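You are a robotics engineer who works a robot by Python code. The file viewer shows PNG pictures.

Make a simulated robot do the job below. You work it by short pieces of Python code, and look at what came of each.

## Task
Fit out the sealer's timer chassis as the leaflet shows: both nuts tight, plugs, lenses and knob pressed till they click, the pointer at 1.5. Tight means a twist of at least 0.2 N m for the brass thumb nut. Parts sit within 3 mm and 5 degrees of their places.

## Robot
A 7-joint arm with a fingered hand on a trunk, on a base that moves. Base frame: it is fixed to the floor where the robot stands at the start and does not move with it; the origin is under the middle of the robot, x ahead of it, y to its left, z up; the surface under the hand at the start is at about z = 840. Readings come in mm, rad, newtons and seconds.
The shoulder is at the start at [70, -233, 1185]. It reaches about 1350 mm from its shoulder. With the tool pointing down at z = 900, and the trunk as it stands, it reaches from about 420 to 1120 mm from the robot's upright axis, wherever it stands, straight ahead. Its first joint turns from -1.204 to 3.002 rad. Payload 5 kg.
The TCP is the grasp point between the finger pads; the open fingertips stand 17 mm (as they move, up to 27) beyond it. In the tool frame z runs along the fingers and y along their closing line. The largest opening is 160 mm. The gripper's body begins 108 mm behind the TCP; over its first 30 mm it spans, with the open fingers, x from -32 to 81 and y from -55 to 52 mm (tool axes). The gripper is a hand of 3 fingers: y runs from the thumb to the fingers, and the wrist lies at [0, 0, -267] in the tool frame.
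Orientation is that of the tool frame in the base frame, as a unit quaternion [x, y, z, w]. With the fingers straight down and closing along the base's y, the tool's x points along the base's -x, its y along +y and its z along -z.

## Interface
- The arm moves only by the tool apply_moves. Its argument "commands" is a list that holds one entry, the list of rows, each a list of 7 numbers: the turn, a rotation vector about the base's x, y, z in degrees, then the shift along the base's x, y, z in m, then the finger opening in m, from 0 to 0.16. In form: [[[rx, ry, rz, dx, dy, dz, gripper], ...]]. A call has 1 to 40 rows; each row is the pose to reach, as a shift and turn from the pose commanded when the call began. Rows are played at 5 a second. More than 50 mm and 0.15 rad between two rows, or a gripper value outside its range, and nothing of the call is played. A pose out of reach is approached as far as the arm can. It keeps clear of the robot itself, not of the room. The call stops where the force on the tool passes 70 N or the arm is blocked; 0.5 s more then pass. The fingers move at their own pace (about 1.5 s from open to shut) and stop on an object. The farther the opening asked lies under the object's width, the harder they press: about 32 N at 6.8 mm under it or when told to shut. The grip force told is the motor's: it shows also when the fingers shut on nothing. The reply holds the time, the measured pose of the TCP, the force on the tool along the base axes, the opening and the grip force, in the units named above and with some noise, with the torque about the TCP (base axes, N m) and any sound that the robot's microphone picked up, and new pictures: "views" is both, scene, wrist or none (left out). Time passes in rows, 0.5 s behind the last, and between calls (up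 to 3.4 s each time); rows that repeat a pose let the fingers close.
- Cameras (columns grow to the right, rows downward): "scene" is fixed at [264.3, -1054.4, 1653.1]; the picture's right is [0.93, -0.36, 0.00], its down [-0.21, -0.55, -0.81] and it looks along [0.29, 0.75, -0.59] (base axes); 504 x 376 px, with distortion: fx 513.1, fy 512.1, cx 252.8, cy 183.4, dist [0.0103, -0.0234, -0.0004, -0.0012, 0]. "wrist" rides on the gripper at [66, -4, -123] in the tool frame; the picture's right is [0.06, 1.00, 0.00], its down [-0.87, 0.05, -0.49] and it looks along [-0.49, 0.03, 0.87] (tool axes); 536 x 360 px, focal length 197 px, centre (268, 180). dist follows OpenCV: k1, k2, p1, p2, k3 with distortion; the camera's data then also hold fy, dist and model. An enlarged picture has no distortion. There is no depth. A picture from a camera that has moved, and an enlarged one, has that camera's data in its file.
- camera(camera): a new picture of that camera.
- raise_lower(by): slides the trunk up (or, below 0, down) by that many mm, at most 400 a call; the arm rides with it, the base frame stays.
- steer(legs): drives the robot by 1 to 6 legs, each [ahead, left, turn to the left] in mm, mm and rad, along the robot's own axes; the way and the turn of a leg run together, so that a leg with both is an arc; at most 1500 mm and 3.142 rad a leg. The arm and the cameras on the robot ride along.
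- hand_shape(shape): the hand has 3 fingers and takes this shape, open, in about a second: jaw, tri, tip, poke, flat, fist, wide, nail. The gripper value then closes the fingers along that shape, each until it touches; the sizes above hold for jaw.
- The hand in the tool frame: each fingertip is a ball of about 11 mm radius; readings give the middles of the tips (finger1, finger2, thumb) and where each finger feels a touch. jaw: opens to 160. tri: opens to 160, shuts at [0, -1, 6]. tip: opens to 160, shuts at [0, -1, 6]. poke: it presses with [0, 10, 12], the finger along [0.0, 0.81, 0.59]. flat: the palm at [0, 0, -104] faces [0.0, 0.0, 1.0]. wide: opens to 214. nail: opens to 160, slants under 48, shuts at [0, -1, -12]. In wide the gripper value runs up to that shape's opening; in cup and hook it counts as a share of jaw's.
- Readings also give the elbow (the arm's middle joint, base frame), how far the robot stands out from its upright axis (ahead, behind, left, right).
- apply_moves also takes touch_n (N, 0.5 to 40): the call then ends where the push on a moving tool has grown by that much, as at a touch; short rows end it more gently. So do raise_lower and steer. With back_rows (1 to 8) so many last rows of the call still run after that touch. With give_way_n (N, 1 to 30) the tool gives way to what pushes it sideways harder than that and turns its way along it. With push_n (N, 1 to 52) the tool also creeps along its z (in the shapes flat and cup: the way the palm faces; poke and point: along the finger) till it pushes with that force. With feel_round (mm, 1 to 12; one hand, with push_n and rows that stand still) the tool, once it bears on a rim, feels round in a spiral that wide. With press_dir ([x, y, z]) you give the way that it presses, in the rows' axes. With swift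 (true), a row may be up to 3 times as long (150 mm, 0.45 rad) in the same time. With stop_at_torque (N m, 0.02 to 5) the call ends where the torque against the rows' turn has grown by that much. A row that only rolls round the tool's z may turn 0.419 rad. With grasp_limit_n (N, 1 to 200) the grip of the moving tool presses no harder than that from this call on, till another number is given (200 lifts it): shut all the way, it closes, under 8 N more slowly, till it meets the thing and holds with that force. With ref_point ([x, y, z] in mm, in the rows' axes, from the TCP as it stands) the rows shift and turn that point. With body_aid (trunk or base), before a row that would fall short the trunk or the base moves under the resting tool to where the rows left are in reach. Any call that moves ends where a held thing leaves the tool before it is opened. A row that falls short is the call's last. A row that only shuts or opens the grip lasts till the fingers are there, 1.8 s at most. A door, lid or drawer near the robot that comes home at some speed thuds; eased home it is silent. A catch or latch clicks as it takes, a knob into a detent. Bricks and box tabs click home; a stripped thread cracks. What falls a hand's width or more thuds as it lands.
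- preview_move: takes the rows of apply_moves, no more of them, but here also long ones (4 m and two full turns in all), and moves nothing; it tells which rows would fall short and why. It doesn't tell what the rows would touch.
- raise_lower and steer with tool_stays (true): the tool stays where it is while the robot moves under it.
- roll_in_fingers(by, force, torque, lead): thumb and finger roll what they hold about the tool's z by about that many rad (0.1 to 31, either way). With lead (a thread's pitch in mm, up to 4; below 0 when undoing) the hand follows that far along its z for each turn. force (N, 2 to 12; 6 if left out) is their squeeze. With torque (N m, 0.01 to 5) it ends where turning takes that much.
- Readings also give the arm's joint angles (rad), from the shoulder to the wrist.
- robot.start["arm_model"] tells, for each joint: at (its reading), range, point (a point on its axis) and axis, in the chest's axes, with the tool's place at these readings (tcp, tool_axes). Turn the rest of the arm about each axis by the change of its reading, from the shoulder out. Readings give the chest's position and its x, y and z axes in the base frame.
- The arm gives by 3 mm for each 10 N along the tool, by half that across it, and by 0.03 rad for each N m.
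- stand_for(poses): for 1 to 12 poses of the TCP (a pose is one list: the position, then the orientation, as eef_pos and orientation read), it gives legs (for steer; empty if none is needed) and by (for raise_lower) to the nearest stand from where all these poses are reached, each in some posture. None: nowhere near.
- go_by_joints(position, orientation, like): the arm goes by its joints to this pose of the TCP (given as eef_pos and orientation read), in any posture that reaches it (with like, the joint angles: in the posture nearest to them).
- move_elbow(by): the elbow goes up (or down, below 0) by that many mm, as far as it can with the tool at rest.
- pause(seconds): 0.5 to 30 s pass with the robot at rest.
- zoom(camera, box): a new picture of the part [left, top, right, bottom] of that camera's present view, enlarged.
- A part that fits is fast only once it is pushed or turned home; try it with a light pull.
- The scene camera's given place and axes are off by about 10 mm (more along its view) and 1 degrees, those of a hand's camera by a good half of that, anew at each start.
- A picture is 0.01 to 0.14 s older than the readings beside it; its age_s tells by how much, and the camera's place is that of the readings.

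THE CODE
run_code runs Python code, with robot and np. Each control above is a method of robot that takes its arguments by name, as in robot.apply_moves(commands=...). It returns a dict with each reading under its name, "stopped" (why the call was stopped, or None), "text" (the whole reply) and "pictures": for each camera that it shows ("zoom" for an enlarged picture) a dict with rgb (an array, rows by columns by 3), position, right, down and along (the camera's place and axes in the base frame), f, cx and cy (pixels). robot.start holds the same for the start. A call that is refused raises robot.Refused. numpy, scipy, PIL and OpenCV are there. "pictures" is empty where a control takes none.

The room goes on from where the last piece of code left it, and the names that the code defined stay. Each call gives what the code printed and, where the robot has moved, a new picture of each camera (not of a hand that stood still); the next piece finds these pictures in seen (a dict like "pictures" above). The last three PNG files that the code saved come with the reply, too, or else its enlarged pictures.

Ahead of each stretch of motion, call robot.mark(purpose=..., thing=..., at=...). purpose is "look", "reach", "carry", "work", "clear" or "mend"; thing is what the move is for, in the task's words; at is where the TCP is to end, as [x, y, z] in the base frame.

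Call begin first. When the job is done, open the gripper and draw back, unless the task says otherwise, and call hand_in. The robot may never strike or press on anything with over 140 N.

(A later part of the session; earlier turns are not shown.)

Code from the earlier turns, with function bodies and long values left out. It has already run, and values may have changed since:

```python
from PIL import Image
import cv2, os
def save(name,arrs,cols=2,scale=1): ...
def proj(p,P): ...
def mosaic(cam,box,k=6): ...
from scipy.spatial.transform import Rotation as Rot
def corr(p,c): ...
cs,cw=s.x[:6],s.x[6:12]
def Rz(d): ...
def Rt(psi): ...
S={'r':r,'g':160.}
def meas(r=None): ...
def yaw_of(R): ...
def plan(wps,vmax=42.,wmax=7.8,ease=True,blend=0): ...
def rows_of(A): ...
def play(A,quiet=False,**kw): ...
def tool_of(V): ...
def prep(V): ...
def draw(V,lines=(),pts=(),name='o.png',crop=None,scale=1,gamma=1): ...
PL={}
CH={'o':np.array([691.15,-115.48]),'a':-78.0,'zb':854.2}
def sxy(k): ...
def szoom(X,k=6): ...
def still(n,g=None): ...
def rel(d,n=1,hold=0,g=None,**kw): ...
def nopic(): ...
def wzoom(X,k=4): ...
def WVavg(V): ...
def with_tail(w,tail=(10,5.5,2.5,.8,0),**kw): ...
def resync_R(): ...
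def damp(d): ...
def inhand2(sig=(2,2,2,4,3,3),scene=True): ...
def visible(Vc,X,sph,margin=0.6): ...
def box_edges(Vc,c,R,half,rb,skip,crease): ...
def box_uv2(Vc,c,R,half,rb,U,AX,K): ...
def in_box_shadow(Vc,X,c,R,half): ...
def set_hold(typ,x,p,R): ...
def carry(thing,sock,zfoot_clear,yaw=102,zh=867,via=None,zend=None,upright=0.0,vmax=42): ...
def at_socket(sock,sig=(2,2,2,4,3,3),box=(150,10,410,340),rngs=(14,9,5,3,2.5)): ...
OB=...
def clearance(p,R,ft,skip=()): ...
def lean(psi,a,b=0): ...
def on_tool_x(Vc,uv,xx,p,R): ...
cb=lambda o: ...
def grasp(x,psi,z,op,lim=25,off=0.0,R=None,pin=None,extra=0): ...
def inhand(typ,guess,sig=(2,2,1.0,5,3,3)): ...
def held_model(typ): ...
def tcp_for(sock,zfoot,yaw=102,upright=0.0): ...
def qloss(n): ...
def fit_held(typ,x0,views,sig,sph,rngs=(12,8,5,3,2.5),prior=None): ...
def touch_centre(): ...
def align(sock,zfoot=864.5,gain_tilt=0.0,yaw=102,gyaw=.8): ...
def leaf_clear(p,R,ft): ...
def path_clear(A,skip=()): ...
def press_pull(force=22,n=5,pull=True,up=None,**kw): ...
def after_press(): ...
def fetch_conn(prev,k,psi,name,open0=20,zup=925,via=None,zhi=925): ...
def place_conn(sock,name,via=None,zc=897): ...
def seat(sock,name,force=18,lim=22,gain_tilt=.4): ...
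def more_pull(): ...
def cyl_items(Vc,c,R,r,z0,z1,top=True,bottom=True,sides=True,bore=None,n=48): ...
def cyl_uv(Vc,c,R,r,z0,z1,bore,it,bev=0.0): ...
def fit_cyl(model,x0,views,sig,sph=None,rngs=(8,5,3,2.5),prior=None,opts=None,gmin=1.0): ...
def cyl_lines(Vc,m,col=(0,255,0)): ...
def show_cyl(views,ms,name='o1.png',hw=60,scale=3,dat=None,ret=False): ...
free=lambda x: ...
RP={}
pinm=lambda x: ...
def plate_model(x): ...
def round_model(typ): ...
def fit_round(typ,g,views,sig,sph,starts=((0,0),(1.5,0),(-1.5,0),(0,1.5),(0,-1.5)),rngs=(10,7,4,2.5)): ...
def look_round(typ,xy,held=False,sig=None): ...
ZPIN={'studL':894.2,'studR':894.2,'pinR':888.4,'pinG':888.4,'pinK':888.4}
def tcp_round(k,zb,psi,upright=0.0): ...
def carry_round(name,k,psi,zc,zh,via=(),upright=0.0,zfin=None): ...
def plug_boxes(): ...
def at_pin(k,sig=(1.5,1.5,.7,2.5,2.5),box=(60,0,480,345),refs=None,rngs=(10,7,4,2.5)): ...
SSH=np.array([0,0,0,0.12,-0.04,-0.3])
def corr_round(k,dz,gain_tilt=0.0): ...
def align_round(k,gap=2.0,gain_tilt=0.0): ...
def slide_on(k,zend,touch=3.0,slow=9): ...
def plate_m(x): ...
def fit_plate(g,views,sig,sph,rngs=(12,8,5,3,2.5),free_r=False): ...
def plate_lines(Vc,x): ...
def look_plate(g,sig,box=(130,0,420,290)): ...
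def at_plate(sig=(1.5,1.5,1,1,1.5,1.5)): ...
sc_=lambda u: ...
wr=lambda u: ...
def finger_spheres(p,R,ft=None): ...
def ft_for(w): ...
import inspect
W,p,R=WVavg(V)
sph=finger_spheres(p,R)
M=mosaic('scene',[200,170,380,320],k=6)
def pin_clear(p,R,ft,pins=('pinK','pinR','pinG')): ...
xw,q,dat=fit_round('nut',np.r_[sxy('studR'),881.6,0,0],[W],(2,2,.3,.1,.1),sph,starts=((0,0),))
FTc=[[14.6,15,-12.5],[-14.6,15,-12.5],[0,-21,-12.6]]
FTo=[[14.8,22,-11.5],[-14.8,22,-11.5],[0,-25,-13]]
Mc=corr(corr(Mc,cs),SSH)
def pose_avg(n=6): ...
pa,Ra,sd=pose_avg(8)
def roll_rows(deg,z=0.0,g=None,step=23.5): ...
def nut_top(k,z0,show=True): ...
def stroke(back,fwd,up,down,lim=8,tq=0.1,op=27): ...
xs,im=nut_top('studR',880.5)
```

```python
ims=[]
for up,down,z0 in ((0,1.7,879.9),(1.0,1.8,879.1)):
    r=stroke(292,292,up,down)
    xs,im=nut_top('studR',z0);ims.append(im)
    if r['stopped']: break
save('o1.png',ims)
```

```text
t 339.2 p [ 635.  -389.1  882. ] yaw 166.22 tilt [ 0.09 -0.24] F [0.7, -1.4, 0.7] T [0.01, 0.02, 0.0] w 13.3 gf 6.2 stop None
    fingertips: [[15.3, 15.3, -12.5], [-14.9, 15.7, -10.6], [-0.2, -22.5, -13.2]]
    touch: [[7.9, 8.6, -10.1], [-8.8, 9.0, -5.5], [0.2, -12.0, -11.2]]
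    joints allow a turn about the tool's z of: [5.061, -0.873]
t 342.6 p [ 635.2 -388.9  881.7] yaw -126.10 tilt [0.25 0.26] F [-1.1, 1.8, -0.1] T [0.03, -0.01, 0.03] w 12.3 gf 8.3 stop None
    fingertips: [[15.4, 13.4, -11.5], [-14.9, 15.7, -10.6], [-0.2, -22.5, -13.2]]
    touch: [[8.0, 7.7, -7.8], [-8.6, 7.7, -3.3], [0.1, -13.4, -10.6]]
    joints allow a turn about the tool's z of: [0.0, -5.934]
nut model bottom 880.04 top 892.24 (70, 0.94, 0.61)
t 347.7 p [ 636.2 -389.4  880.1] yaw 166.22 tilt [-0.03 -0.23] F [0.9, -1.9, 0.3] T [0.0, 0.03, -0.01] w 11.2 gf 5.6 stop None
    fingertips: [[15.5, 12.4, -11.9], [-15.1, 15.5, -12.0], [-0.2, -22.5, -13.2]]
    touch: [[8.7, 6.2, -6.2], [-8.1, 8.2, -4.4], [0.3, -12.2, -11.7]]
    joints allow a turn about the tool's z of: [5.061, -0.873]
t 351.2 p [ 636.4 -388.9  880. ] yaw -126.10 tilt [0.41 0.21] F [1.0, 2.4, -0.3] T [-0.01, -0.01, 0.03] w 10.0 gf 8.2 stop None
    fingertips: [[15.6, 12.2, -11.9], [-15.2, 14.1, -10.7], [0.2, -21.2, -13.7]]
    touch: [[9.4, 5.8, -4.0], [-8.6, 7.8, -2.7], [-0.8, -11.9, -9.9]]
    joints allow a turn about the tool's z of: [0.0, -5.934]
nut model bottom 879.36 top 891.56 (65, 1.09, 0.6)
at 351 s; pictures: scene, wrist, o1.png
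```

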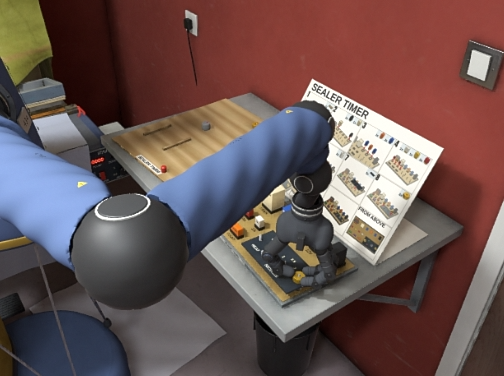

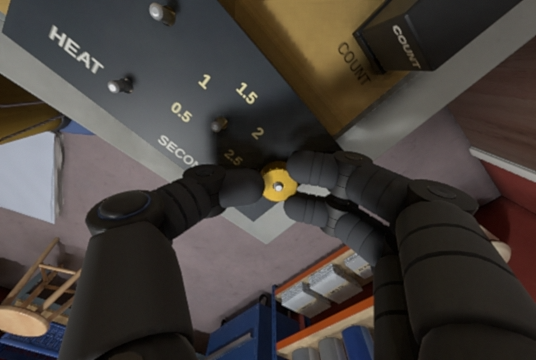

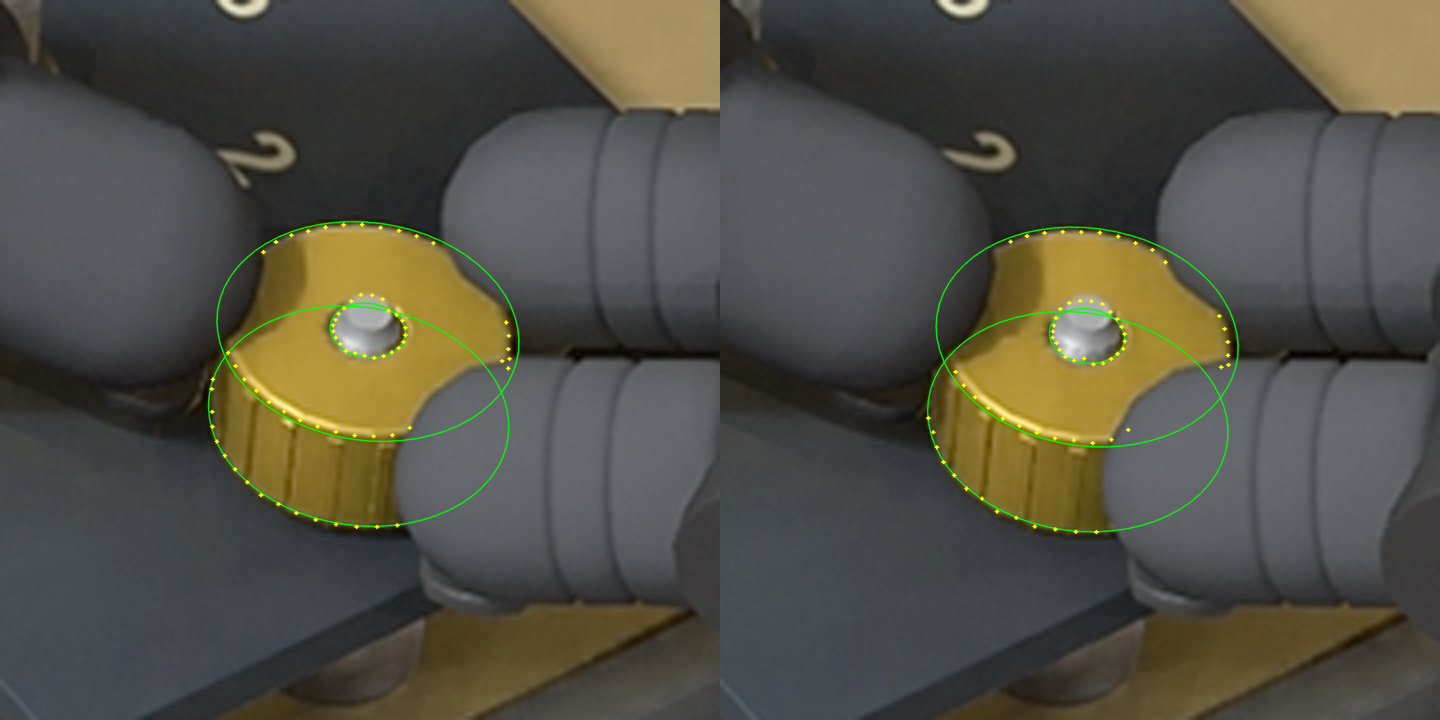

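```python
def stroke(back,fwd,up,down,lim=8,tq=0.1,op=27,dxy=(0,0),step=23.5):
    p=S['p'].copy();rows=[]
    if back:
        B=roll_rows(back,up,op);B[:,:2]+=dxy
        rows=[[*B[0,:3],0,0,0,op]]+list(B)
        last=list(rows[-1]);last[2]=p[2]+up-down
        if abs(down)>0.05: rows.append(last)
        rows.append(last[:6]+[0])
        r=play(np.array(rows),grasp_limit_n=lim)
        if r['stopped']: return r
    return play(roll_rows(-fwd,0,0,step),stop_at_torque=tq,grasp_limit_n=lim)
ims=[]
for up,down,z0,dxy in ((2.5,2.2,878.6,(-1,0.3)),(2.5,2.5,877.9,(0,0))):
    r=stroke(292,292,up,down,dxy=dxy)
    xs,im=nut_top('studR',z0);ims.append(im)
    if r['stopped']: break
save('o1.png',ims)
```

```text
t 356.4 p [ 634.5 -388.2  880.2] yaw 166.22 tilt [ 0.07 -0.35] F [-0.3, -1.5, 1.1] T [-0.05, 0.01, 0.02] w 12.4 gf 8.1 stop None
    fingertips: [[15.1, 14.9, -10.6], [-15.3, 15.0, -12.1], [-0.2, -22.0, -12.7]]
    touch: [[9.2, 8.7, -3.9], [-8.9, 8.9, -3.8], [-0.2, -13.3, -9.6]]
    joints allow a turn about the tool's z of: [5.061, -0.873]
t 360.3 p [ 636.  -386.6  879.9] yaw -125.38 tilt [0.25 0.26] F [3.3, 4.1, 0.7] T [-0.04, 0.0, 0.11] w 9.3 gf 7.7 stop stopped in row 14: the torque grew by the amount asked; the commanded pose is now the measured one
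    fingertips: [[14.8, 11.5, -11.1], [-15.0, 15.7, -10.5], [0.1, -20.5, -12.6]]
    touch: [[8.7, 4.6, -1.9], [-9.2, 9.8, -1.8], [0.5, -12.3, -8.6]]
    joints allow a turn about the tool's z of: [0.0, -5.934]
    stopped in row 14: the torque grew by the amount asked; the commanded pose is now the measured one
nut model bottom 878.56 top 890.76 (64, 1.2, 0.5)
at 360 s; pictures: scene, wrist, o1.png
```

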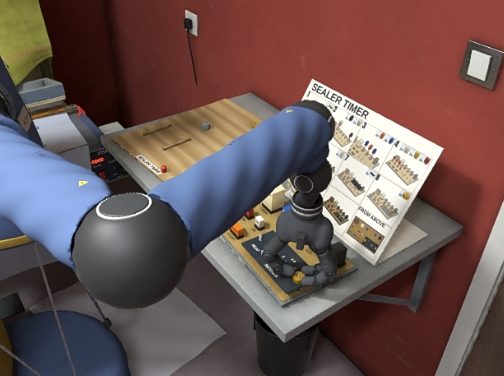

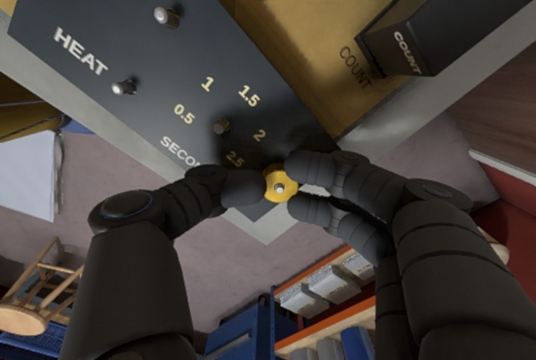

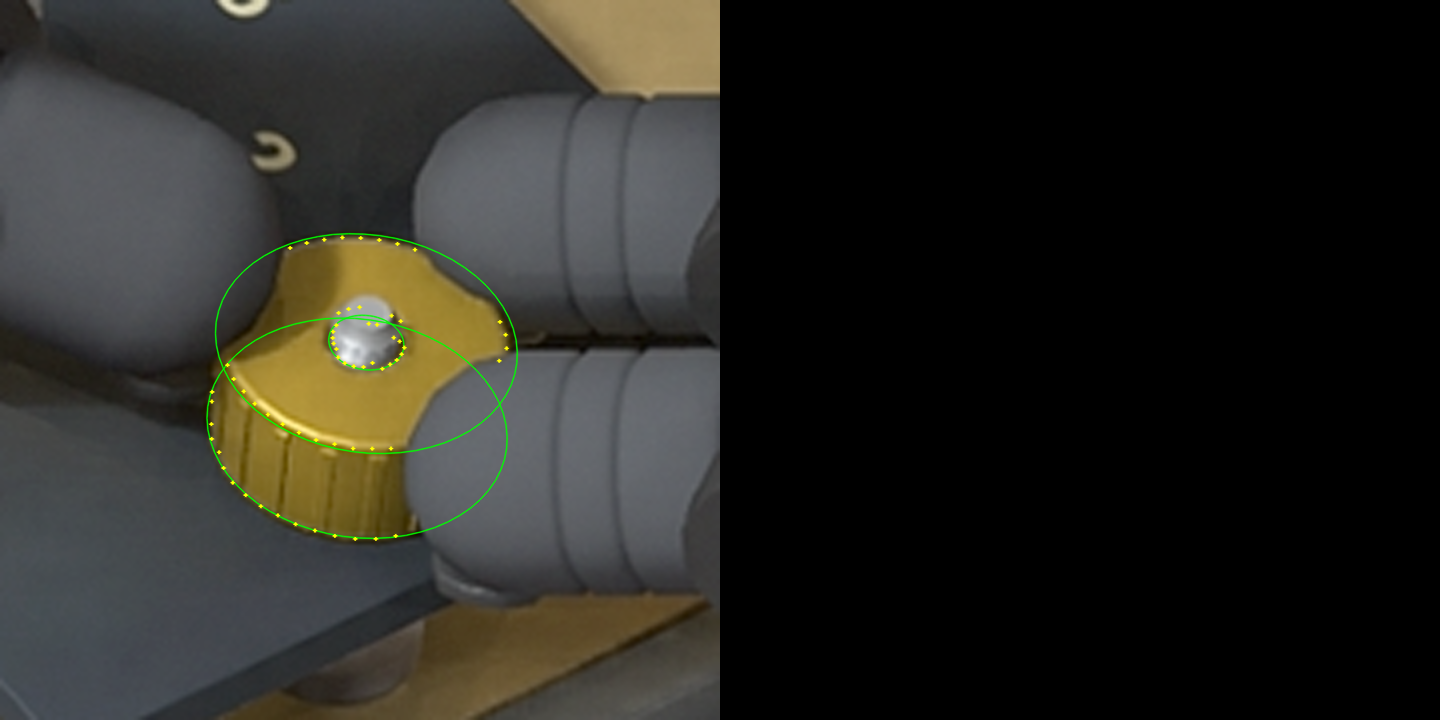

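```python
S['R']=Rt(-125.4)
p=S['p'].copy()
B=roll_rows(90,0.3,27);B[:,:2]+=(-1.1,-1.4)
A=np.array([[*B[0,:3],0,0,0,27]]+list(B)+[[*B[-1,:6],0]]*2)
r=play(A,grasp_limit_n=20)
A=np.array([[*S['p'],0,0,-np.radians(a),0] for a in np.arange(3,88,3)])
r=play(A,stop_at_torque=0.25,grasp_limit_n=20)
xs,im=nut_top('studR',878.4);save('o1.png',[im])
```

```text
t 363.4 p [ 634.4 -388.   882.1] yaw -35.53 tilt [-0.37  0.72] F [1.3, 1.9, 1.1] T [0.05, -0.04, -0.03] w 11.3 gf 16.9 stop None
    mean force: [1.15, 1.47, 0.6]
    fingertips: [[14.3, 13.8, -12.0], [-15.4, 14.6, -12.5], [0.4, -19.7, -14.5]]
    touch: [[9.9, 6.7, -1.3], [-9.1, 8.3, -1.5], [-0.5, -11.4, -7.7]]
    joints allow a turn about the tool's z of: [1.571, -4.363]
t 366.3 p [ 634.1 -387.8  882.3] yaw -51.08 tilt [0.04 0.87] F [1.7, 3.4, 0.0] T [-0.02, 0.03, 0.09] w 10.5 gf 19.7 stop stopped in row 6: the torque grew by the amount asked; the commanded pose is now the measured one
    fingertips: [[14.3, 13.8, -12.0], [-14.7, 16.0, -10.5], [0.4, -19.4, -14.1]]
    touch: [[8.5, 6.9, -1.7], [-10.1, 7.9, -1.6], [1.8, -11.5, -4.7]]
    joints allow a turn about the tool's z of: [1.222, -4.538]
    stopped in row 6: the torque grew by the amount asked; the commanded pose is now the measured one
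nut model bottom 878.37 top 890.57 (49, 0.96, 0.57)
at 366 s; pictures: scene, wrist, o1.png
```

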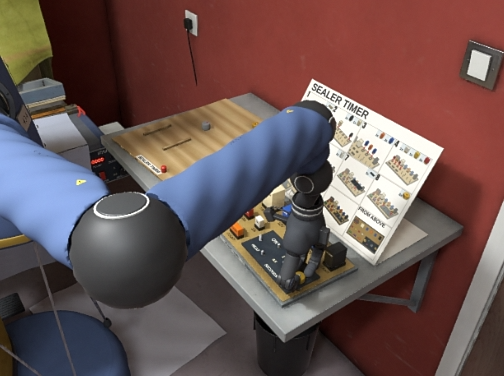

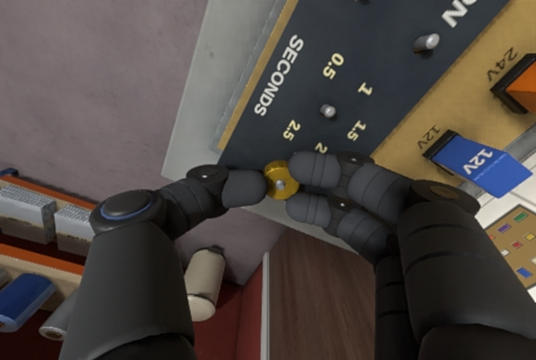

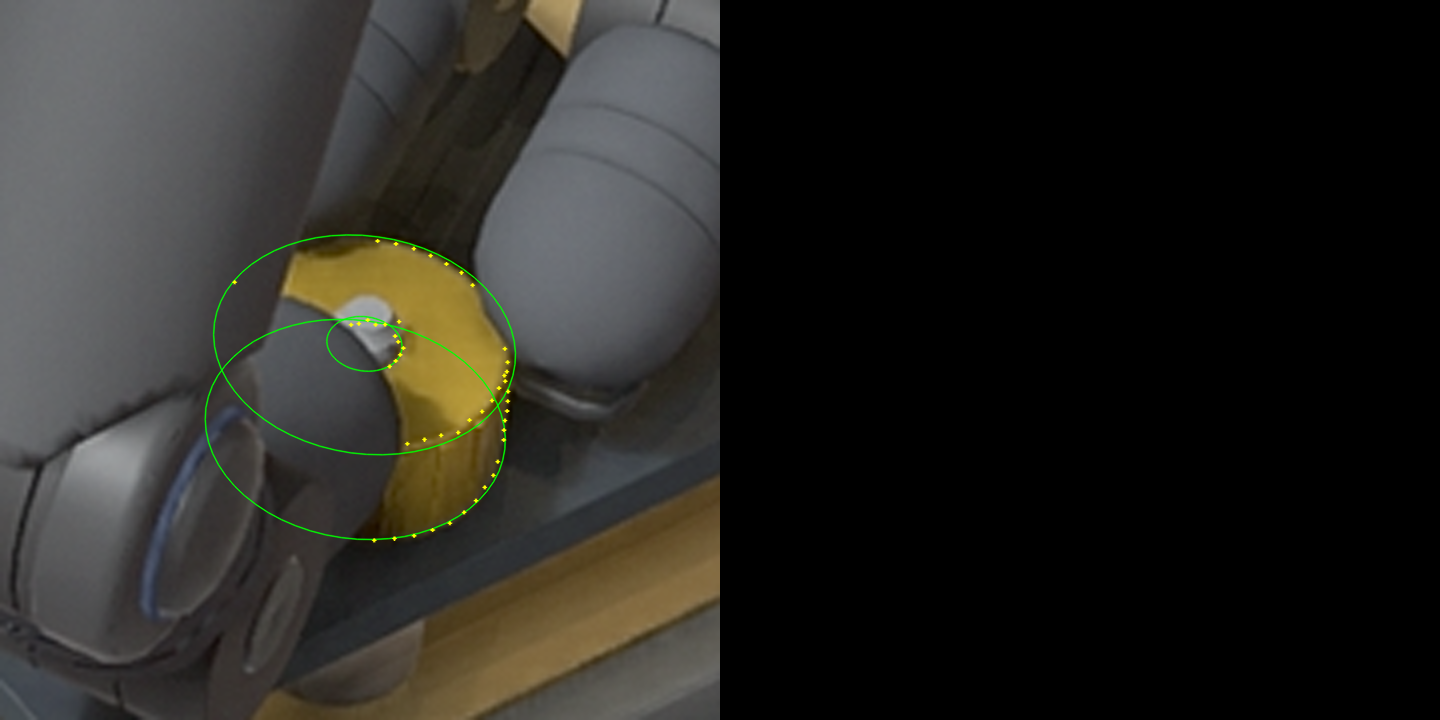

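```python
S['R']=meas()[1]
A=np.array([[*S['p'],0,0,-np.radians(a),0] for a in (2.5,5,7,8,8)])
r=play(A,stop_at_torque=0.32,grasp_limit_n=20)
nopic()
```

```text
t 367.7 p [ 632.8 -388.4  882.9] yaw -58.82 tilt [0.44 0.54] F [-2.4, 7.2, 1.6] T [-0.01, 0.01, 0.28] w 10.6 gf 20.1 stop None
    fingertips: [[14.3, 13.8, -12.0], [-15.0, 16.4, -10.5], [0.4, -19.4, -14.1]]
    touch: [[9.3, 6.3, -1.6], [-9.1, 9.8, -1.6], [2.5, -11.2, -4.7]]
    joints allow a turn about the tool's z of: [1.222, -4.712]
at 368 s; pictures: scene, wrist
```

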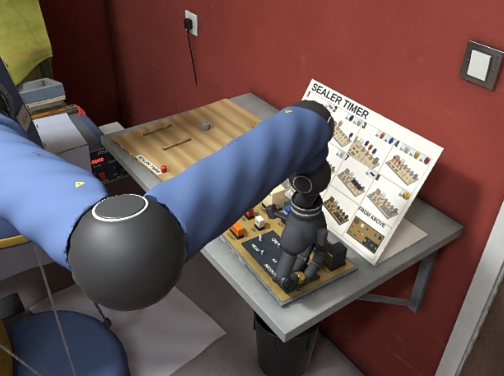

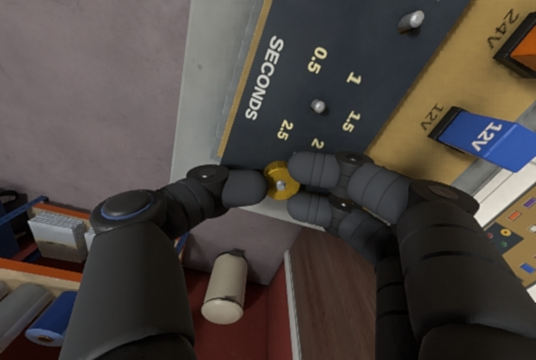

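```python
A=np.array([[*(S['p']+[0,0.3,0]),0,0,-np.radians(a),0] for a in (2.5,2.5,2.5)])
r=play(A,grasp_limit_n=20)
p=meas()[0];F=np.array(r['mean force']);d=(p[:2]-sxy('studR'))/1000;print('about stud',r['torque'][2]+d[0]*F[1]-d[1]*F[0])
print(PL if len(str(PL))<1500 else '')
nopic()
```

```text
t 368.4 p [ 633.  -388.3  882.9] yaw -61.08 tilt [0.19 0.55] F [-3.4, 4.1, 0.6] T [-0.05, 0.03, 0.31] w 10.6 gf 19.5 stop None
    mean force: [-3.38, 4.17, 0.65]
    fingertips: [[14.5, 12.3, -12.6], [-15.0, 16.4, -10.5], [0.4, -19.4, -14.1]]
    touch: [[8.3, 5.8, -1.8], [-9.1, 9.6, -2.2], [1.7, -10.6, -5.5]]
    joints allow a turn about the tool's z of: [1.047, -4.887]
about stud 0.30290652576409033
{'24V': array([428.77, 288.3 ,  43.35,  21.75,  27.18,  45.66,  10.01]), '1A': array([591.71, 338.78, -14.6 ,  19.82,  13.37,  31.61,  10.28]), 'green': array([695.31, 420.91,  74.43,  35.06,  13.78,  28.72,   8.8 ]), '12Va': array([747.8 , 275.85,   5.2 ,  21.56,  27.52,  45.45,  10.08]), 'black': array([713.85, 147.18,  65.06,  27.61,  39.63,  51.48,   9.95]), '2A': array([779.03, 140.26, -70.69,  19.77,  13.18,  31.53,   9.87]), '12Vb': array([663.61, 107.5 , -66.26,  21.87,  27.37,  45.86,  10.08]), 'count': array([571.73, 128.11, -62.36,  35.72,  13.86,  29.3 ,  10.49]), '10Aa': array([546.27, 207.69,  56.28,  19.54,  13.62,  31.85,   9.79]), '10Ab': array([530.29, 139.47,  45.26,  18.88,  13.78,  31.38,   9.58]), 'timer': array([659.61, 261.16,  66.37,  39.36,  39.73,  64.62,  10.16]), 'purple': array([859.28, 199.27,  71.32,  35.64,  13.55,  29.72,  17.07])}
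at 368 s; pictures: scene, wrist
```

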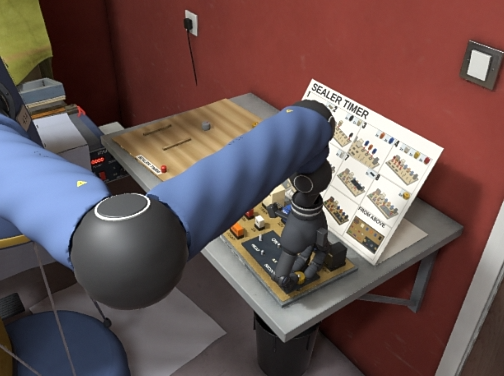

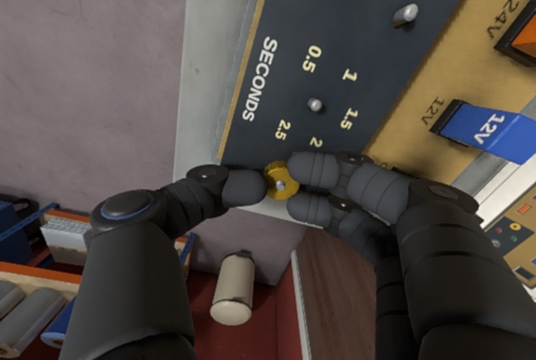

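```python
OB['nutR']=(255-13,255+13,-125,-99,40)
uv=lambda xy:(np.array(xy)-CH['o'])@Rz(CH['a'])[:2,:2]
print({k:uv(sxy(k)).round(1) for k in ZPIN})
u,v=uv(sxy('studR'));OB['nutR']=(u-13,u+13,v-13,v+13,40)
PINN=np.array([0,2.0,0])
psiA=40
xy=RP['nutA'][:2]-(Rt(psiA)@PINN)[:2]
p=S['p']
w=[([p[0],p[1],945],None,30),([660,20,950],Rt(0),30),([xy[0],xy[1],905],psiA,30),([xy[0],xy[1],868],psiA,30)]
A=with_tail(w,blend=.7);print(len(A),path_clear(A[1:]))
pv=robot.preview_move(commands=[rows_of(A)]);print(pv['text'])
print(np.round(A[:,:3]))
```

```text
{'studL': array([ 109., -112.]), 'studR': array([ 255., -112.]), 'pinR': array([ 151., -134.]), 'pinG': array([151., -90.]), 'pinK': array([ 202., -112.])}
25 (np.float64(44.6), {})
every row is in reach
fingertips at the last pose, as now bent (base frame): [[785.0, 297.0, 881.0], [806.0, 318.0, 880.0], [817.0, 282.0, 883.0]]
[[ 634. -388.  905.]
 [ 635. -374.  942.]
 [ 638. -333.  946.]
 [ 640. -292.  946.]
 [ 643. -250.  947.]
 [ 645. -209.  947.]
 [ 648. -168.  948.]
 [ 651. -126.  948.]
 [ 653.  -85.  949.]
 [ 656.  -44.  949.]
 [ 659.   -2.  950.]
 [ 670.   38.  947.]
 [ 688.   74.  941.]
 [ 707.  110.  935.]
 [ 726.  147.  929.]
 [ 745.  183.  923.]
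 [ 764.  219.  917.]
 [ 783.  256.  912.]
 [ 802.  291.  901.]
 [ 804.  296.  885.]
 [ 804.  296.  878.]
 [ 804.  296.  874.]
 [ 804.  296.  870.]
 [ 804.  296.  869.]
 [ 804.  296.  868.]]
at 368 s; pictures: scene, wrist
```

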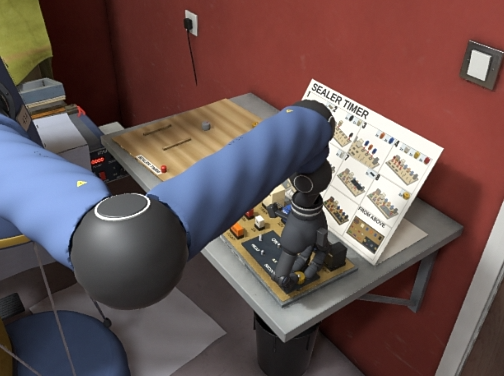

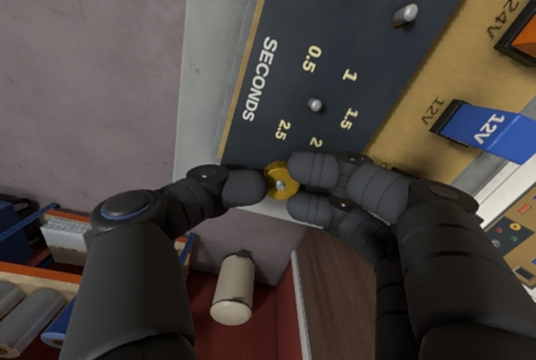

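```python
robot.mark(purpose='clear',thing='brass thumb nut',at=[float(p[0]),float(p[1]),945.0])
r=play(still(1,30),quiet=True);print(r['grip_width'],r['contact_force'],r['torque'])
robot.mark(purpose='reach',thing='brass thumb nut',at=[float(xy[0]),float(xy[1]),846.5])
r=play(with_tail(w,blend=.7))
xA=look_round('nut',RP['nutA'][:2])
```

```text
28.0 [0.2, 0.2, -0.6] [0.0, 0.0, 0.0]
t 375.6 p [805.3 297.1 869.5] yaw 39.77 tilt [0.32 0.12] F [0.0, 0.0, 0.8] T [-0.01, 0.0, 0.03] w 28.1 gf 0.1 stop None
    fingertips: [[14.9, 25.3, -11.0], [-14.9, 24.7, -10.8], [0.0, -26.3, -12.4]]
    joints allow a turn about the tool's z of: [2.269, -4.014]
nut [803.27 297.92 846.46   0.     0.  ] (110, 1.37, 0.44) vs map [0.08 0.19] tool [804.99 297.11 869.38] aim err [0.52 0.91 1.38] in tool [ 0.95  1.75 22.91]
at 376 s; pictures: scene, wrist, o1.png
```

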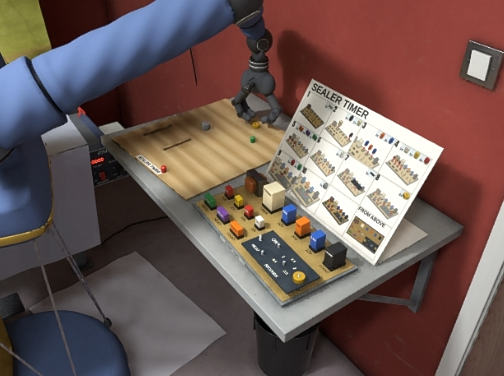

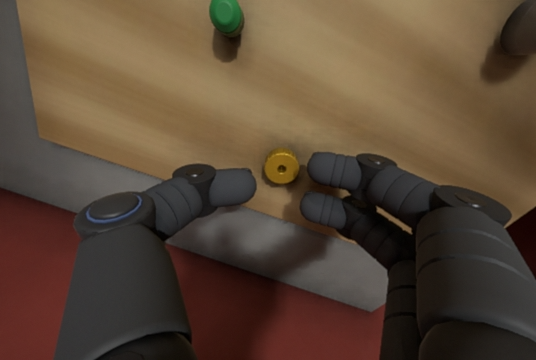

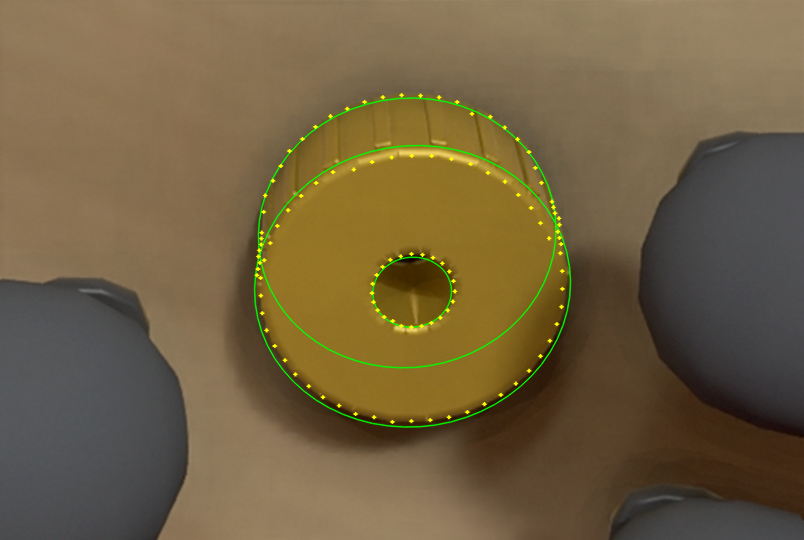

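```python
Mfree=mosaic('scene',[190,160,370,315],k=6);Image.fromarray(Mfree['rgb']).save('o2.png')
t=xA[:2]-(Rt(psiA)@PINN)[:2];d=damp(np.r_[t-S['p'][:2],0]);print(d)
P=S['p']+d
A=np.array([[P[0],P[1],z,0,0,0,30] for z in (864,859,854,850.5,848,846.3,845,843.8)])
r=play(A,touch_n=2.5)
r=play(still(3,0),grasp_limit_n=6,push_n=2)
robot.mark(purpose='carry',thing='brass thumb nut',at=[*map(float,sxy('studL')),882.0])
after_press()
r=rel([0,0,20],n=3,g=0,grasp_limit_n=8)
V=wzoom(meas()[0]+[0,0,8],k=6);W,p,R=WVavg(V)
x,q,dat=fit_round('nut',np.r_[p+R@[0,1.3,-1],0,0],[W],(2,2,1,2.5,2.5),finger_spheres(p,R))
print(x,q,'in tool',R.T@(x[:3]-p))
m=round_model('nut')(x)[0];draw(W,cyl_lines(W,m),pts=[(d[3],(255,255,0)) for d in dat],scale=1.5,name='o1.png',gamma=.75)
S['hold']=('nut',R.T@(x[:3]-p),R.T@m['R']);S['p']=(S['p']+p)/2
```

```text
[-0.29 -0.58  0.  ]
t 377.6 p [805.9 294.8 847.4] yaw 39.77 tilt [0.32 0.12] F [0.7, -1.2, 1.1] T [0.03, 0.01, 0.01] w 30.1 gf 0.1 stop stopped in row 7: the force on the tool changed by as much as was asked; the commanded pose now lies on the row's line, as far along as the tool got
    fingertips: [[15.4, 24.3, -11.7], [-14.6, 25.5, -12.2], [1.0, -26.4, -14.0]]
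    touch: [[20.9, 18.3, -1.1], -, -]
    joints allow a turn about the tool's z of: [2.269, -4.014]
    stopped in row 7: the force on the tool changed by as much as was asked; the commanded pose now lies on the row's line, as far along as the tool got
t 380.0 p [805.8 294.3 847.2] yaw 39.88 tilt [0.18 0.19] F [-0.3, -0.4, 0.1] T [0.04, 0.03, 0.03] w 14.8 gf 6.5 stop None
    mean force: [-0.48, 0.69, 3.02]
    fingertips: [[15.1, 17.2, -12.5], [-14.9, 17.5, -11.7], [0.3, -20.0, -13.1]]
    touch: [[8.8, 12.4, -8.6], [-9.6, 10.2, -5.8], [1.0, -11.1, -13.3]]
    joints allow a turn about the tool's z of: [2.269, -4.014]
t 381.0 p [803.6 293.4 864.5] yaw 39.88 tilt [0.32 0.12] F [-0.1, 0.9, -0.7] T [0.01, 0.03, -0.01] w 14.3 gf 7.7 stop None
    fingertips: [[15.1, 17.2, -12.5], [-14.9, 17.5, -11.7], [-0.2, -20.1, -14.2]]
    touch: [[7.8, 11.2, -10.0], [-8.8, 10.2, -8.2], [0.8, -10.1, -12.9]]
    joints allow a turn about the tool's z of: [2.269, -4.014]
[802.45 295.59 867.16  -0.59  -1.44] (74, 0.58, 0.84) in tool [-0.03  1.62 -2.06]
at 381 s; pictures: scene, wrist, o2.png, o1.png
```

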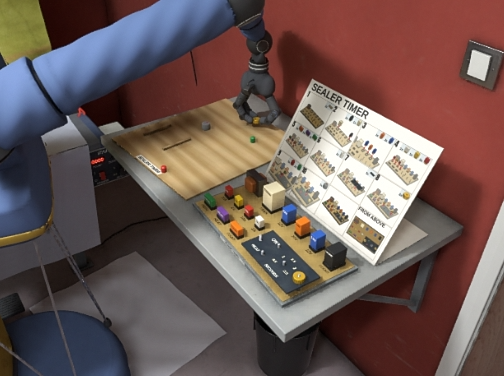

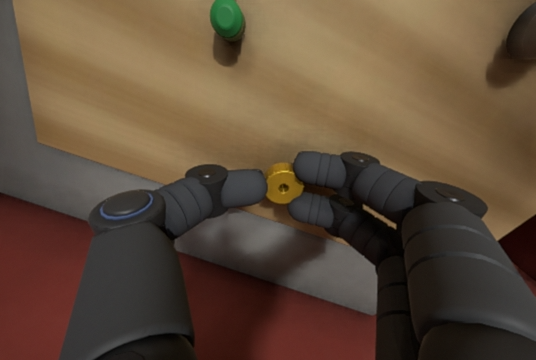

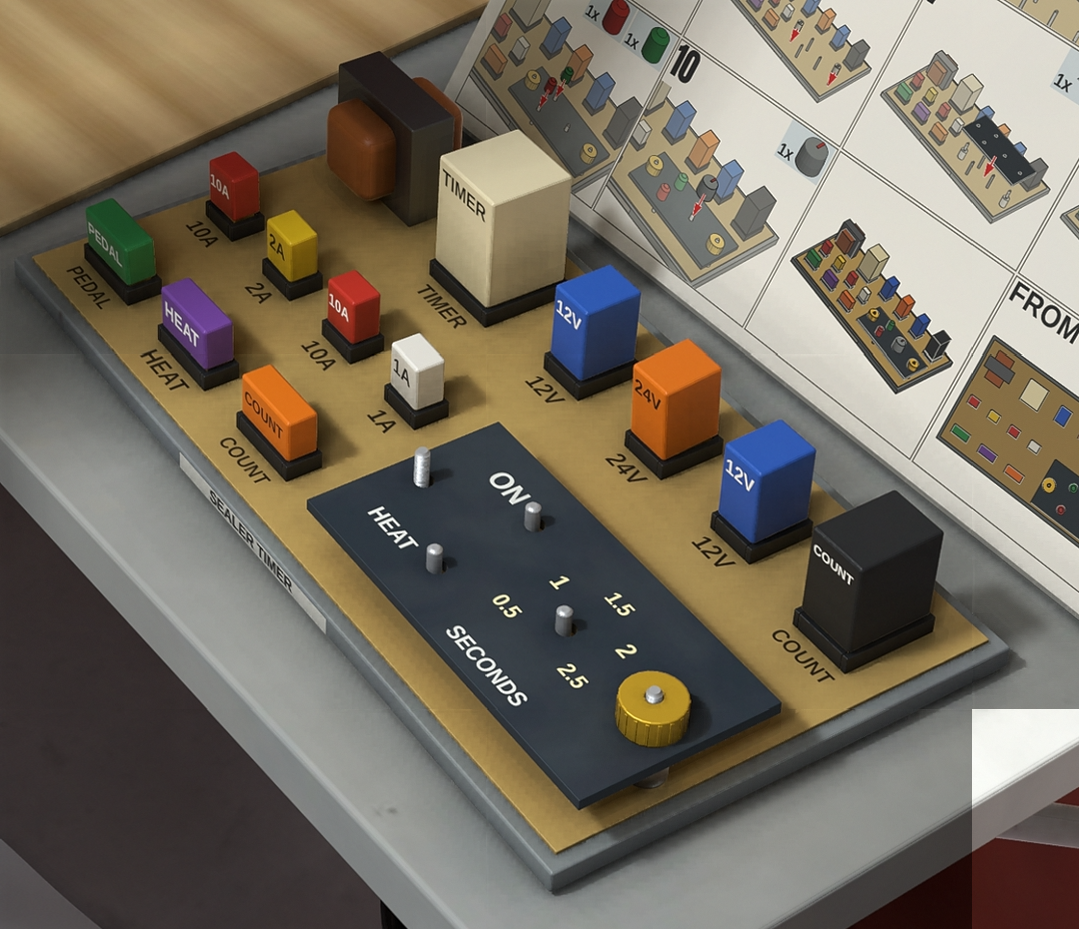

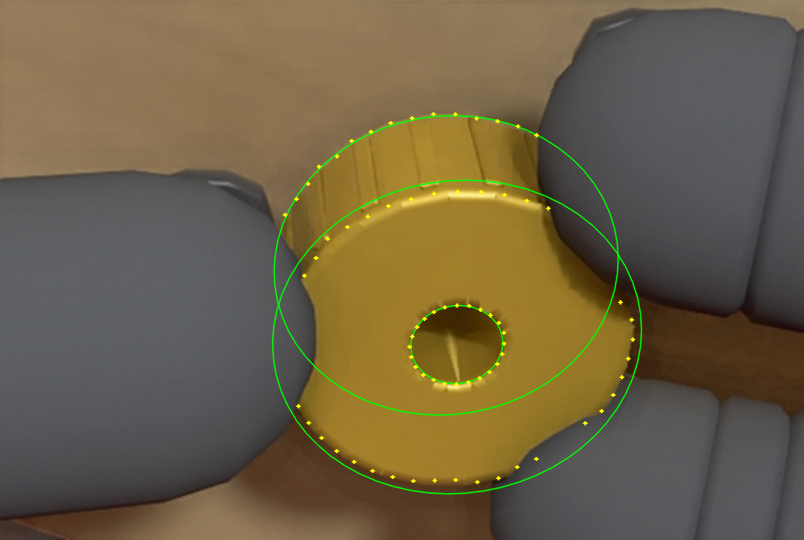

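```python
S['zbase']=878.3
r=carry_round('brass thumb nut','studL',112,926,898.0,via=[(640,30,85)],upright=0.5,zfin=882.8)
x=at_pin('studL',sig=(1.5,1.5,.7,2,2),rngs=(7,4,2.5))
```

```text
(np.float64(52.2), {})
t 385.5 p [ 605.3 -244.9  895.7] yaw 111.76 tilt [-0.64 -0.12] F [1.3, -0.1, -1.3] T [-0.01, 0.02, -0.02] w 14.2 gf 7.8 stop None
    fingertips: [[15.2, 15.9, -12.2], [-14.5, 15.2, -11.9], [-0.2, -20.1, -14.2]]
    touch: [[7.9, 11.4, -10.0], [-9.4, 8.1, -8.0], [1.8, -10.6, -13.5]]
    joints allow a turn about the tool's z of: [3.84, -2.094]
 cam fit: rot [ 0.03  0.09 -0.05] shift(base) [-1.01 -0.12  1.13] (405, 0.76, 0.64)
 pred [ 603.57 -245.55  898.49    0.67   -0.53] 
 wrist [ 604.07 -245.6   899.04    0.96   -1.1 ] (61, 0.55, 0.87) 
 both  [ 603.77 -245.24  898.48    1.23   -0.94] (121, 0.59, 0.74) 
 off [-0.49  0.15] gap 4.3 tool [ 605.07 -244.98  896.41] aim err [-0.69 -0.16  0.49]
at 386 s; pictures: scene, wrist, o1.png
```

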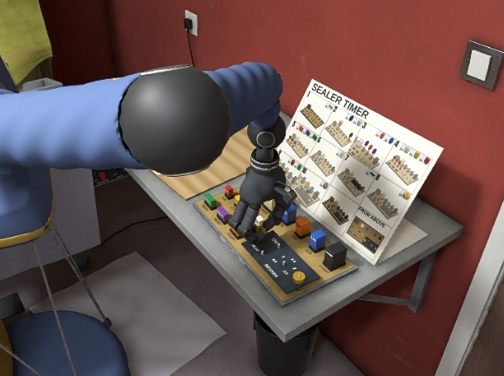

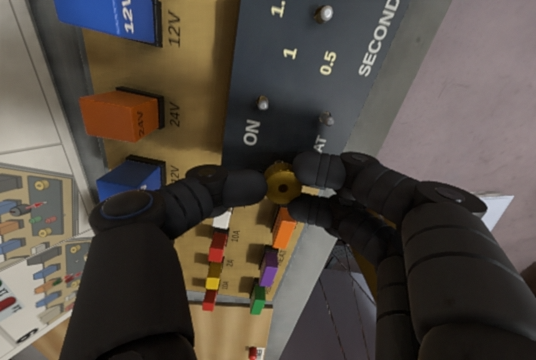

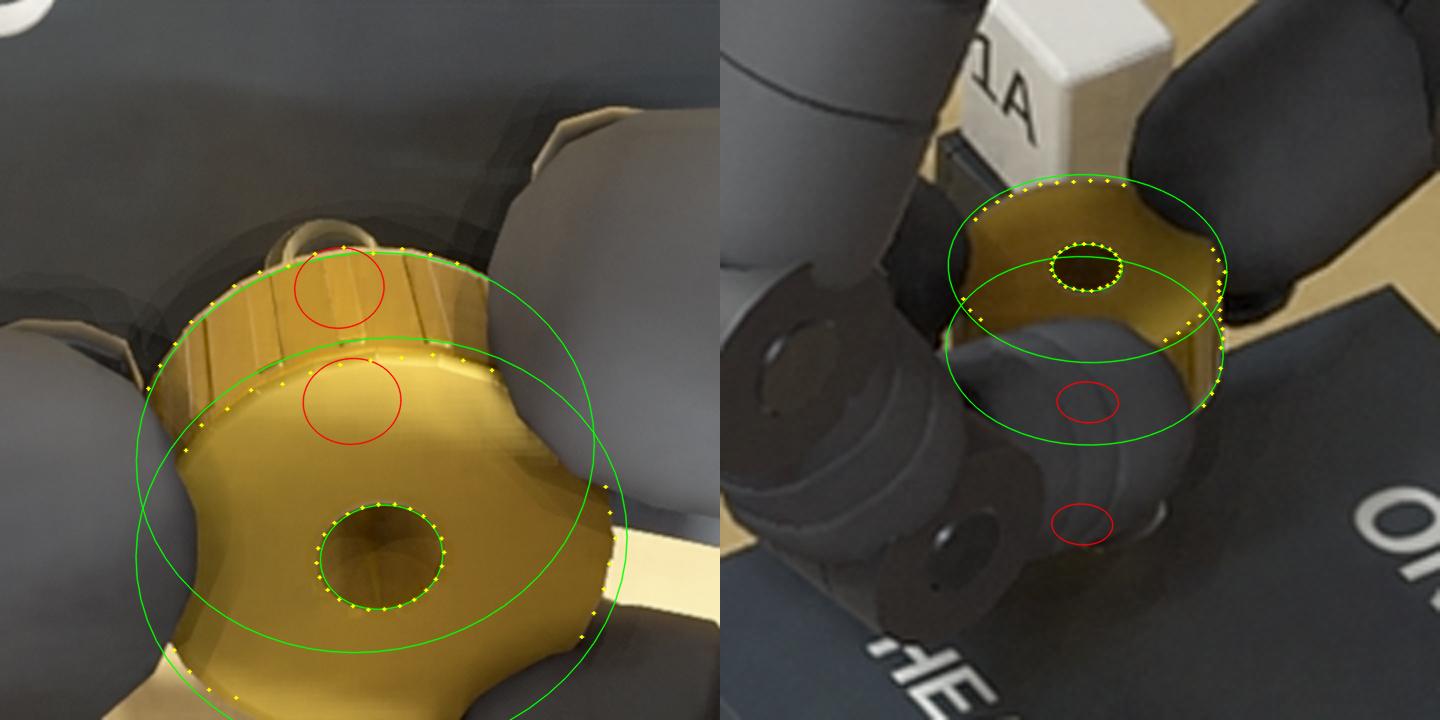

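```python
zb=slide_on('studL',883.5,touch=2.5)
x=at_pin('studL',sig=(1.5,1.5,2.5,3,3),rngs=(12,7,4,2.5))
```

```text
t 387.8 p [ 605.1 -244.   880.6] yaw 111.76 tilt [-0.64 -0.12] F [-1.9, -1.5, -1.1] T [-0.04, 0.06, -0.01] w 14.4 gf 7.7 stop stopped in row 8: the force on the tool changed by as much as was asked; the commanded pose now lies on the row's line, as far along as the tool got
    fingertips: [[15.3, 17.0, -12.2], [-14.5, 15.2, -11.9], [-0.2, -20.1, -14.2]]
    touch: [[10.1, 10.1, -6.5], [-8.3, 9.5, -4.8], [1.8, -11.6, -13.8]]
    joints allow a turn about the tool's z of: [3.84, -2.094]
    stopped in row 8: the force on the tool changed by as much as was asked; the commanded pose now lies on the row's line, as far along as the tool got
part bottom at 882.7
 cam fit: rot [0.01 0.06 0.03] shift(base) [-0.58  0.14  0.52] (417, 0.67, 0.71)
 pred [ 603.75 -244.88  882.55    1.11   -0.87] 
 wrist [ 604.26 -245.69  883.68    0.96    0.85] (63, 0.34, 0.9) 
 both  [ 604.14 -245.36  883.06    1.22    0.07] (127, 0.63, 0.76) 
 off [-0.12  0.03] gap -11.1 tool [ 605.05 -244.63  880.47] aim err [-0.05 -0.63 -0.13]
at 388 s; pictures: scene, wrist, o1.png
```

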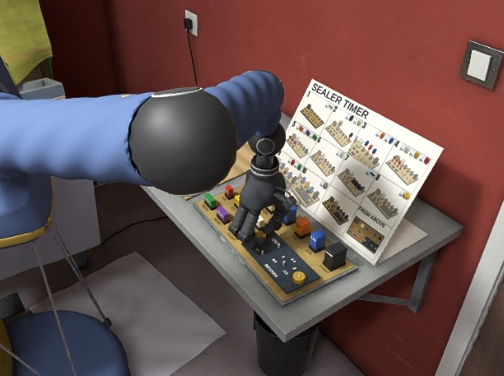

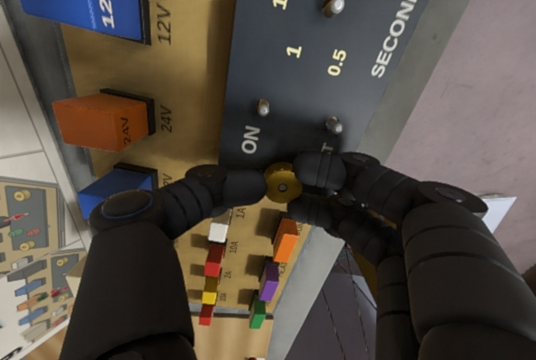

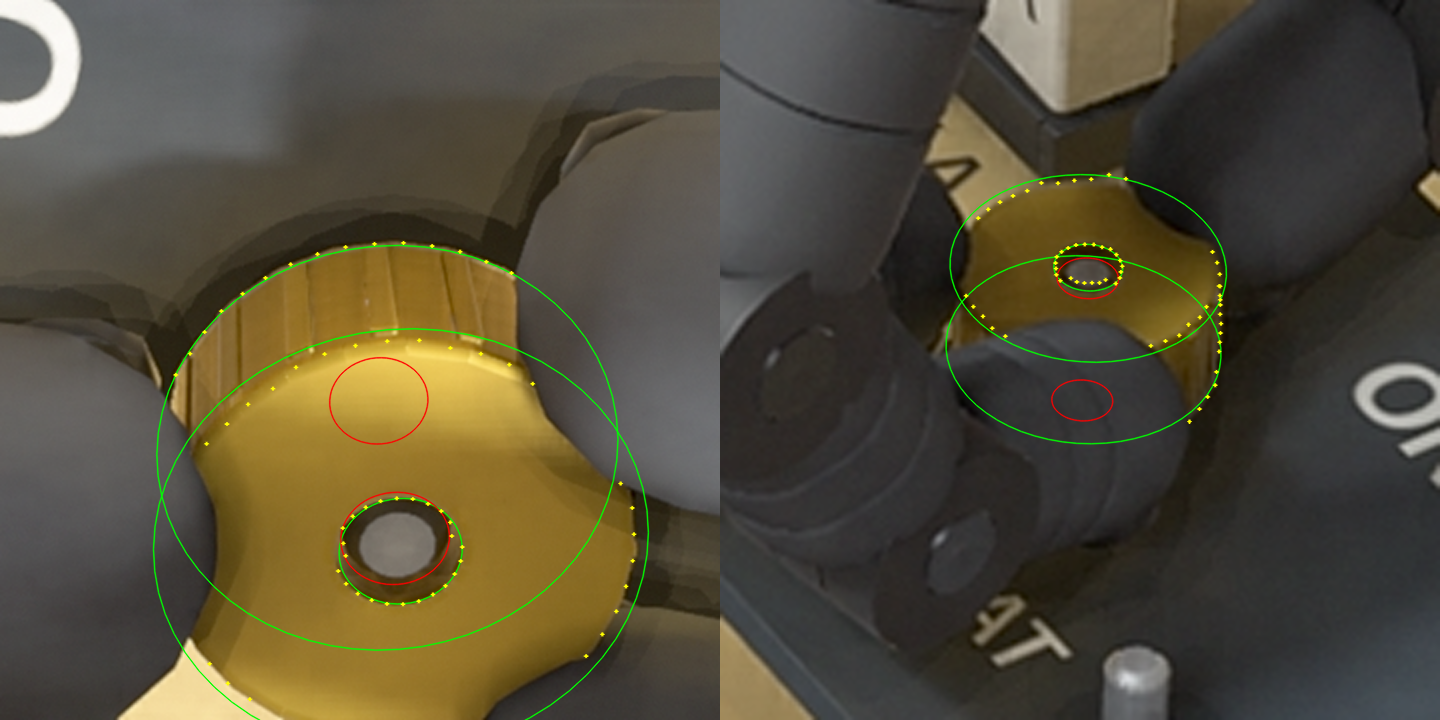

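```python
FTc=[[14.6,15,-12.5],[-14.6,15,-12.5],[0,-21,-12.6]];FTo=[[14.9,23.5,-11],[-14.9,23.5,-11],[0,-26,-12.5]]
sl=sxy('studL')
print('low',[(ps,round(pin_clear(np.r_[sl,880.5],Rt(ps),FTo),1)) for ps in (60,66,72,80,100,112,125)])
for z in (887,885): print(z,min(pin_clear(np.r_[sl,z],Rt(ps),FTc) for ps in range(-110,210,3)),min(pin_clear(np.r_[sl,z],Rt(ps),FTo) for ps in range(-110,210,3)),
   [ (ps,c) for ps in range(-110,210,10) for c in [clearance(np.r_[sl,z],Rt(ps),FTo,skip=('plate',))] if c and min(c.values())<8], min(leaf_clear(np.r_[sl,z],Rt(ps),FTo) for ps in range(-110,210,10)))
robot.mark(purpose='work',thing='brass thumb nut',at=[*map(float,sl),882.0])
P=np.r_[S['p'][:2]+0.7*(sl-S['p'][:2]),S['p'][2]]
A=plan([(P,Rt(70),0)],wmax=8.4)
r=play(A,stop_at_torque=0.1,grasp_limit_n=8)
def stroke(back,fwd,up,down,lim=8,tq=0.1,op=27,dxy=(0,0),step=23.5,zmin=0):
    p=S['p'].copy();rows=[]
    if back:
        B=roll_rows(back,up,op);B[:,:2]+=dxy
        rows=([[*p,0,0,0,op]] if up>3 else [])+[[*B[0,:3],0,0,0,op]]+list(B)
        last=list(rows[-1]);last[2]=p[2]+up-down
        if abs(down)>0.05: rows.append(last)
        rows.append(last[:6]+[0])
        r=play(np.array(rows),grasp_limit_n=lim)
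        if r['stopped'] or r['eef_pos'][2]<zmin or r['grip_width']<7: print('HELD BACK');return dict(r,stopped='check')
    return play(roll_rows(-fwd,0,0,step),stop_at_torque=tq,grasp_limit_n=lim)
if not r['stopped']:
    z=r['eef_pos'][2]
    r=stroke(135,305,887.2-z,0,zmin=884.5)
    xs,im=nut_top('studL',882);save('o1.png',[im])
```

```text
low [(60, np.float64(4.4)), (66, np.float64(8.2)), (72, np.float64(12.1)), (80, np.float64(16.9)), (100, np.float64(15.4)), (112, np.float64(10.2)), (125, np.float64(4.1))]
887 4.852570495367216 3.5846877837104305 [] 135.70442064349444
885 2.9002911526175144 1.6420466522865826 [] 134.83458953595203
t 389.5 p [ 605.3 -244.6  880.5] yaw 69.80 tilt [-0.13  0.19] F [0.0, -3.8, 0.8] T [0.03, 0.09, 0.0] w 14.4 gf 8.1 stop None
    fingertips: [[15.2, 16.1, -11.7], [-15.6, 14.8, -12.4], [-0.8, -20.4, -12.5]]
    touch: [[9.4, 9.0, -4.9], [-9.5, 8.1, -5.7], [1.9, -10.2, -12.7]]
    joints allow a turn about the tool's z of: [2.967, -2.793]
t 395.1 p [ 605.6 -245.3  886.3] yaw -155.18 tilt [-0.47  0.01] F [0.3, -1.1, 0.4] T [-0.04, 0.01, 0.04] w 11.6 gf 5.3 stop None
    fingertips: [[14.9, 13.2, -11.7], [-14.8, 14.7, -11.6], [-0.1, -20.6, -13.7]]
    touch: [[9.0, 6.4, -3.1], [-8.4, 7.9, -1.9], [1.7, -11.4, -8.9]]
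    joints allow a turn about the tool's z of: [5.411, -0.524]
t 398.7 p [ 605.1 -244.6  888. ] yaw -100.23 tilt [-0.41 -0.04] F [-0.1, 2.1, -1.5] T [-0.03, 0.02, 0.0] w 10.7 gf 7.8 stop None
    fingertips: [[14.9, 13.2, -11.7], [-14.8, 14.7, -11.6], [-0.1, -20.6, -13.7]]
    touch: [[8.8, 6.5, -1.8], [-8.7, 9.4, -2.3], [2.1, -12.3, -4.4]]
    joints allow a turn about the tool's z of: [0.0, -5.76]
nut model bottom 881.45 top 893.65 (71, 0.92, 0.59)
at 399 s; pictures: scene, wrist, o1.png
```

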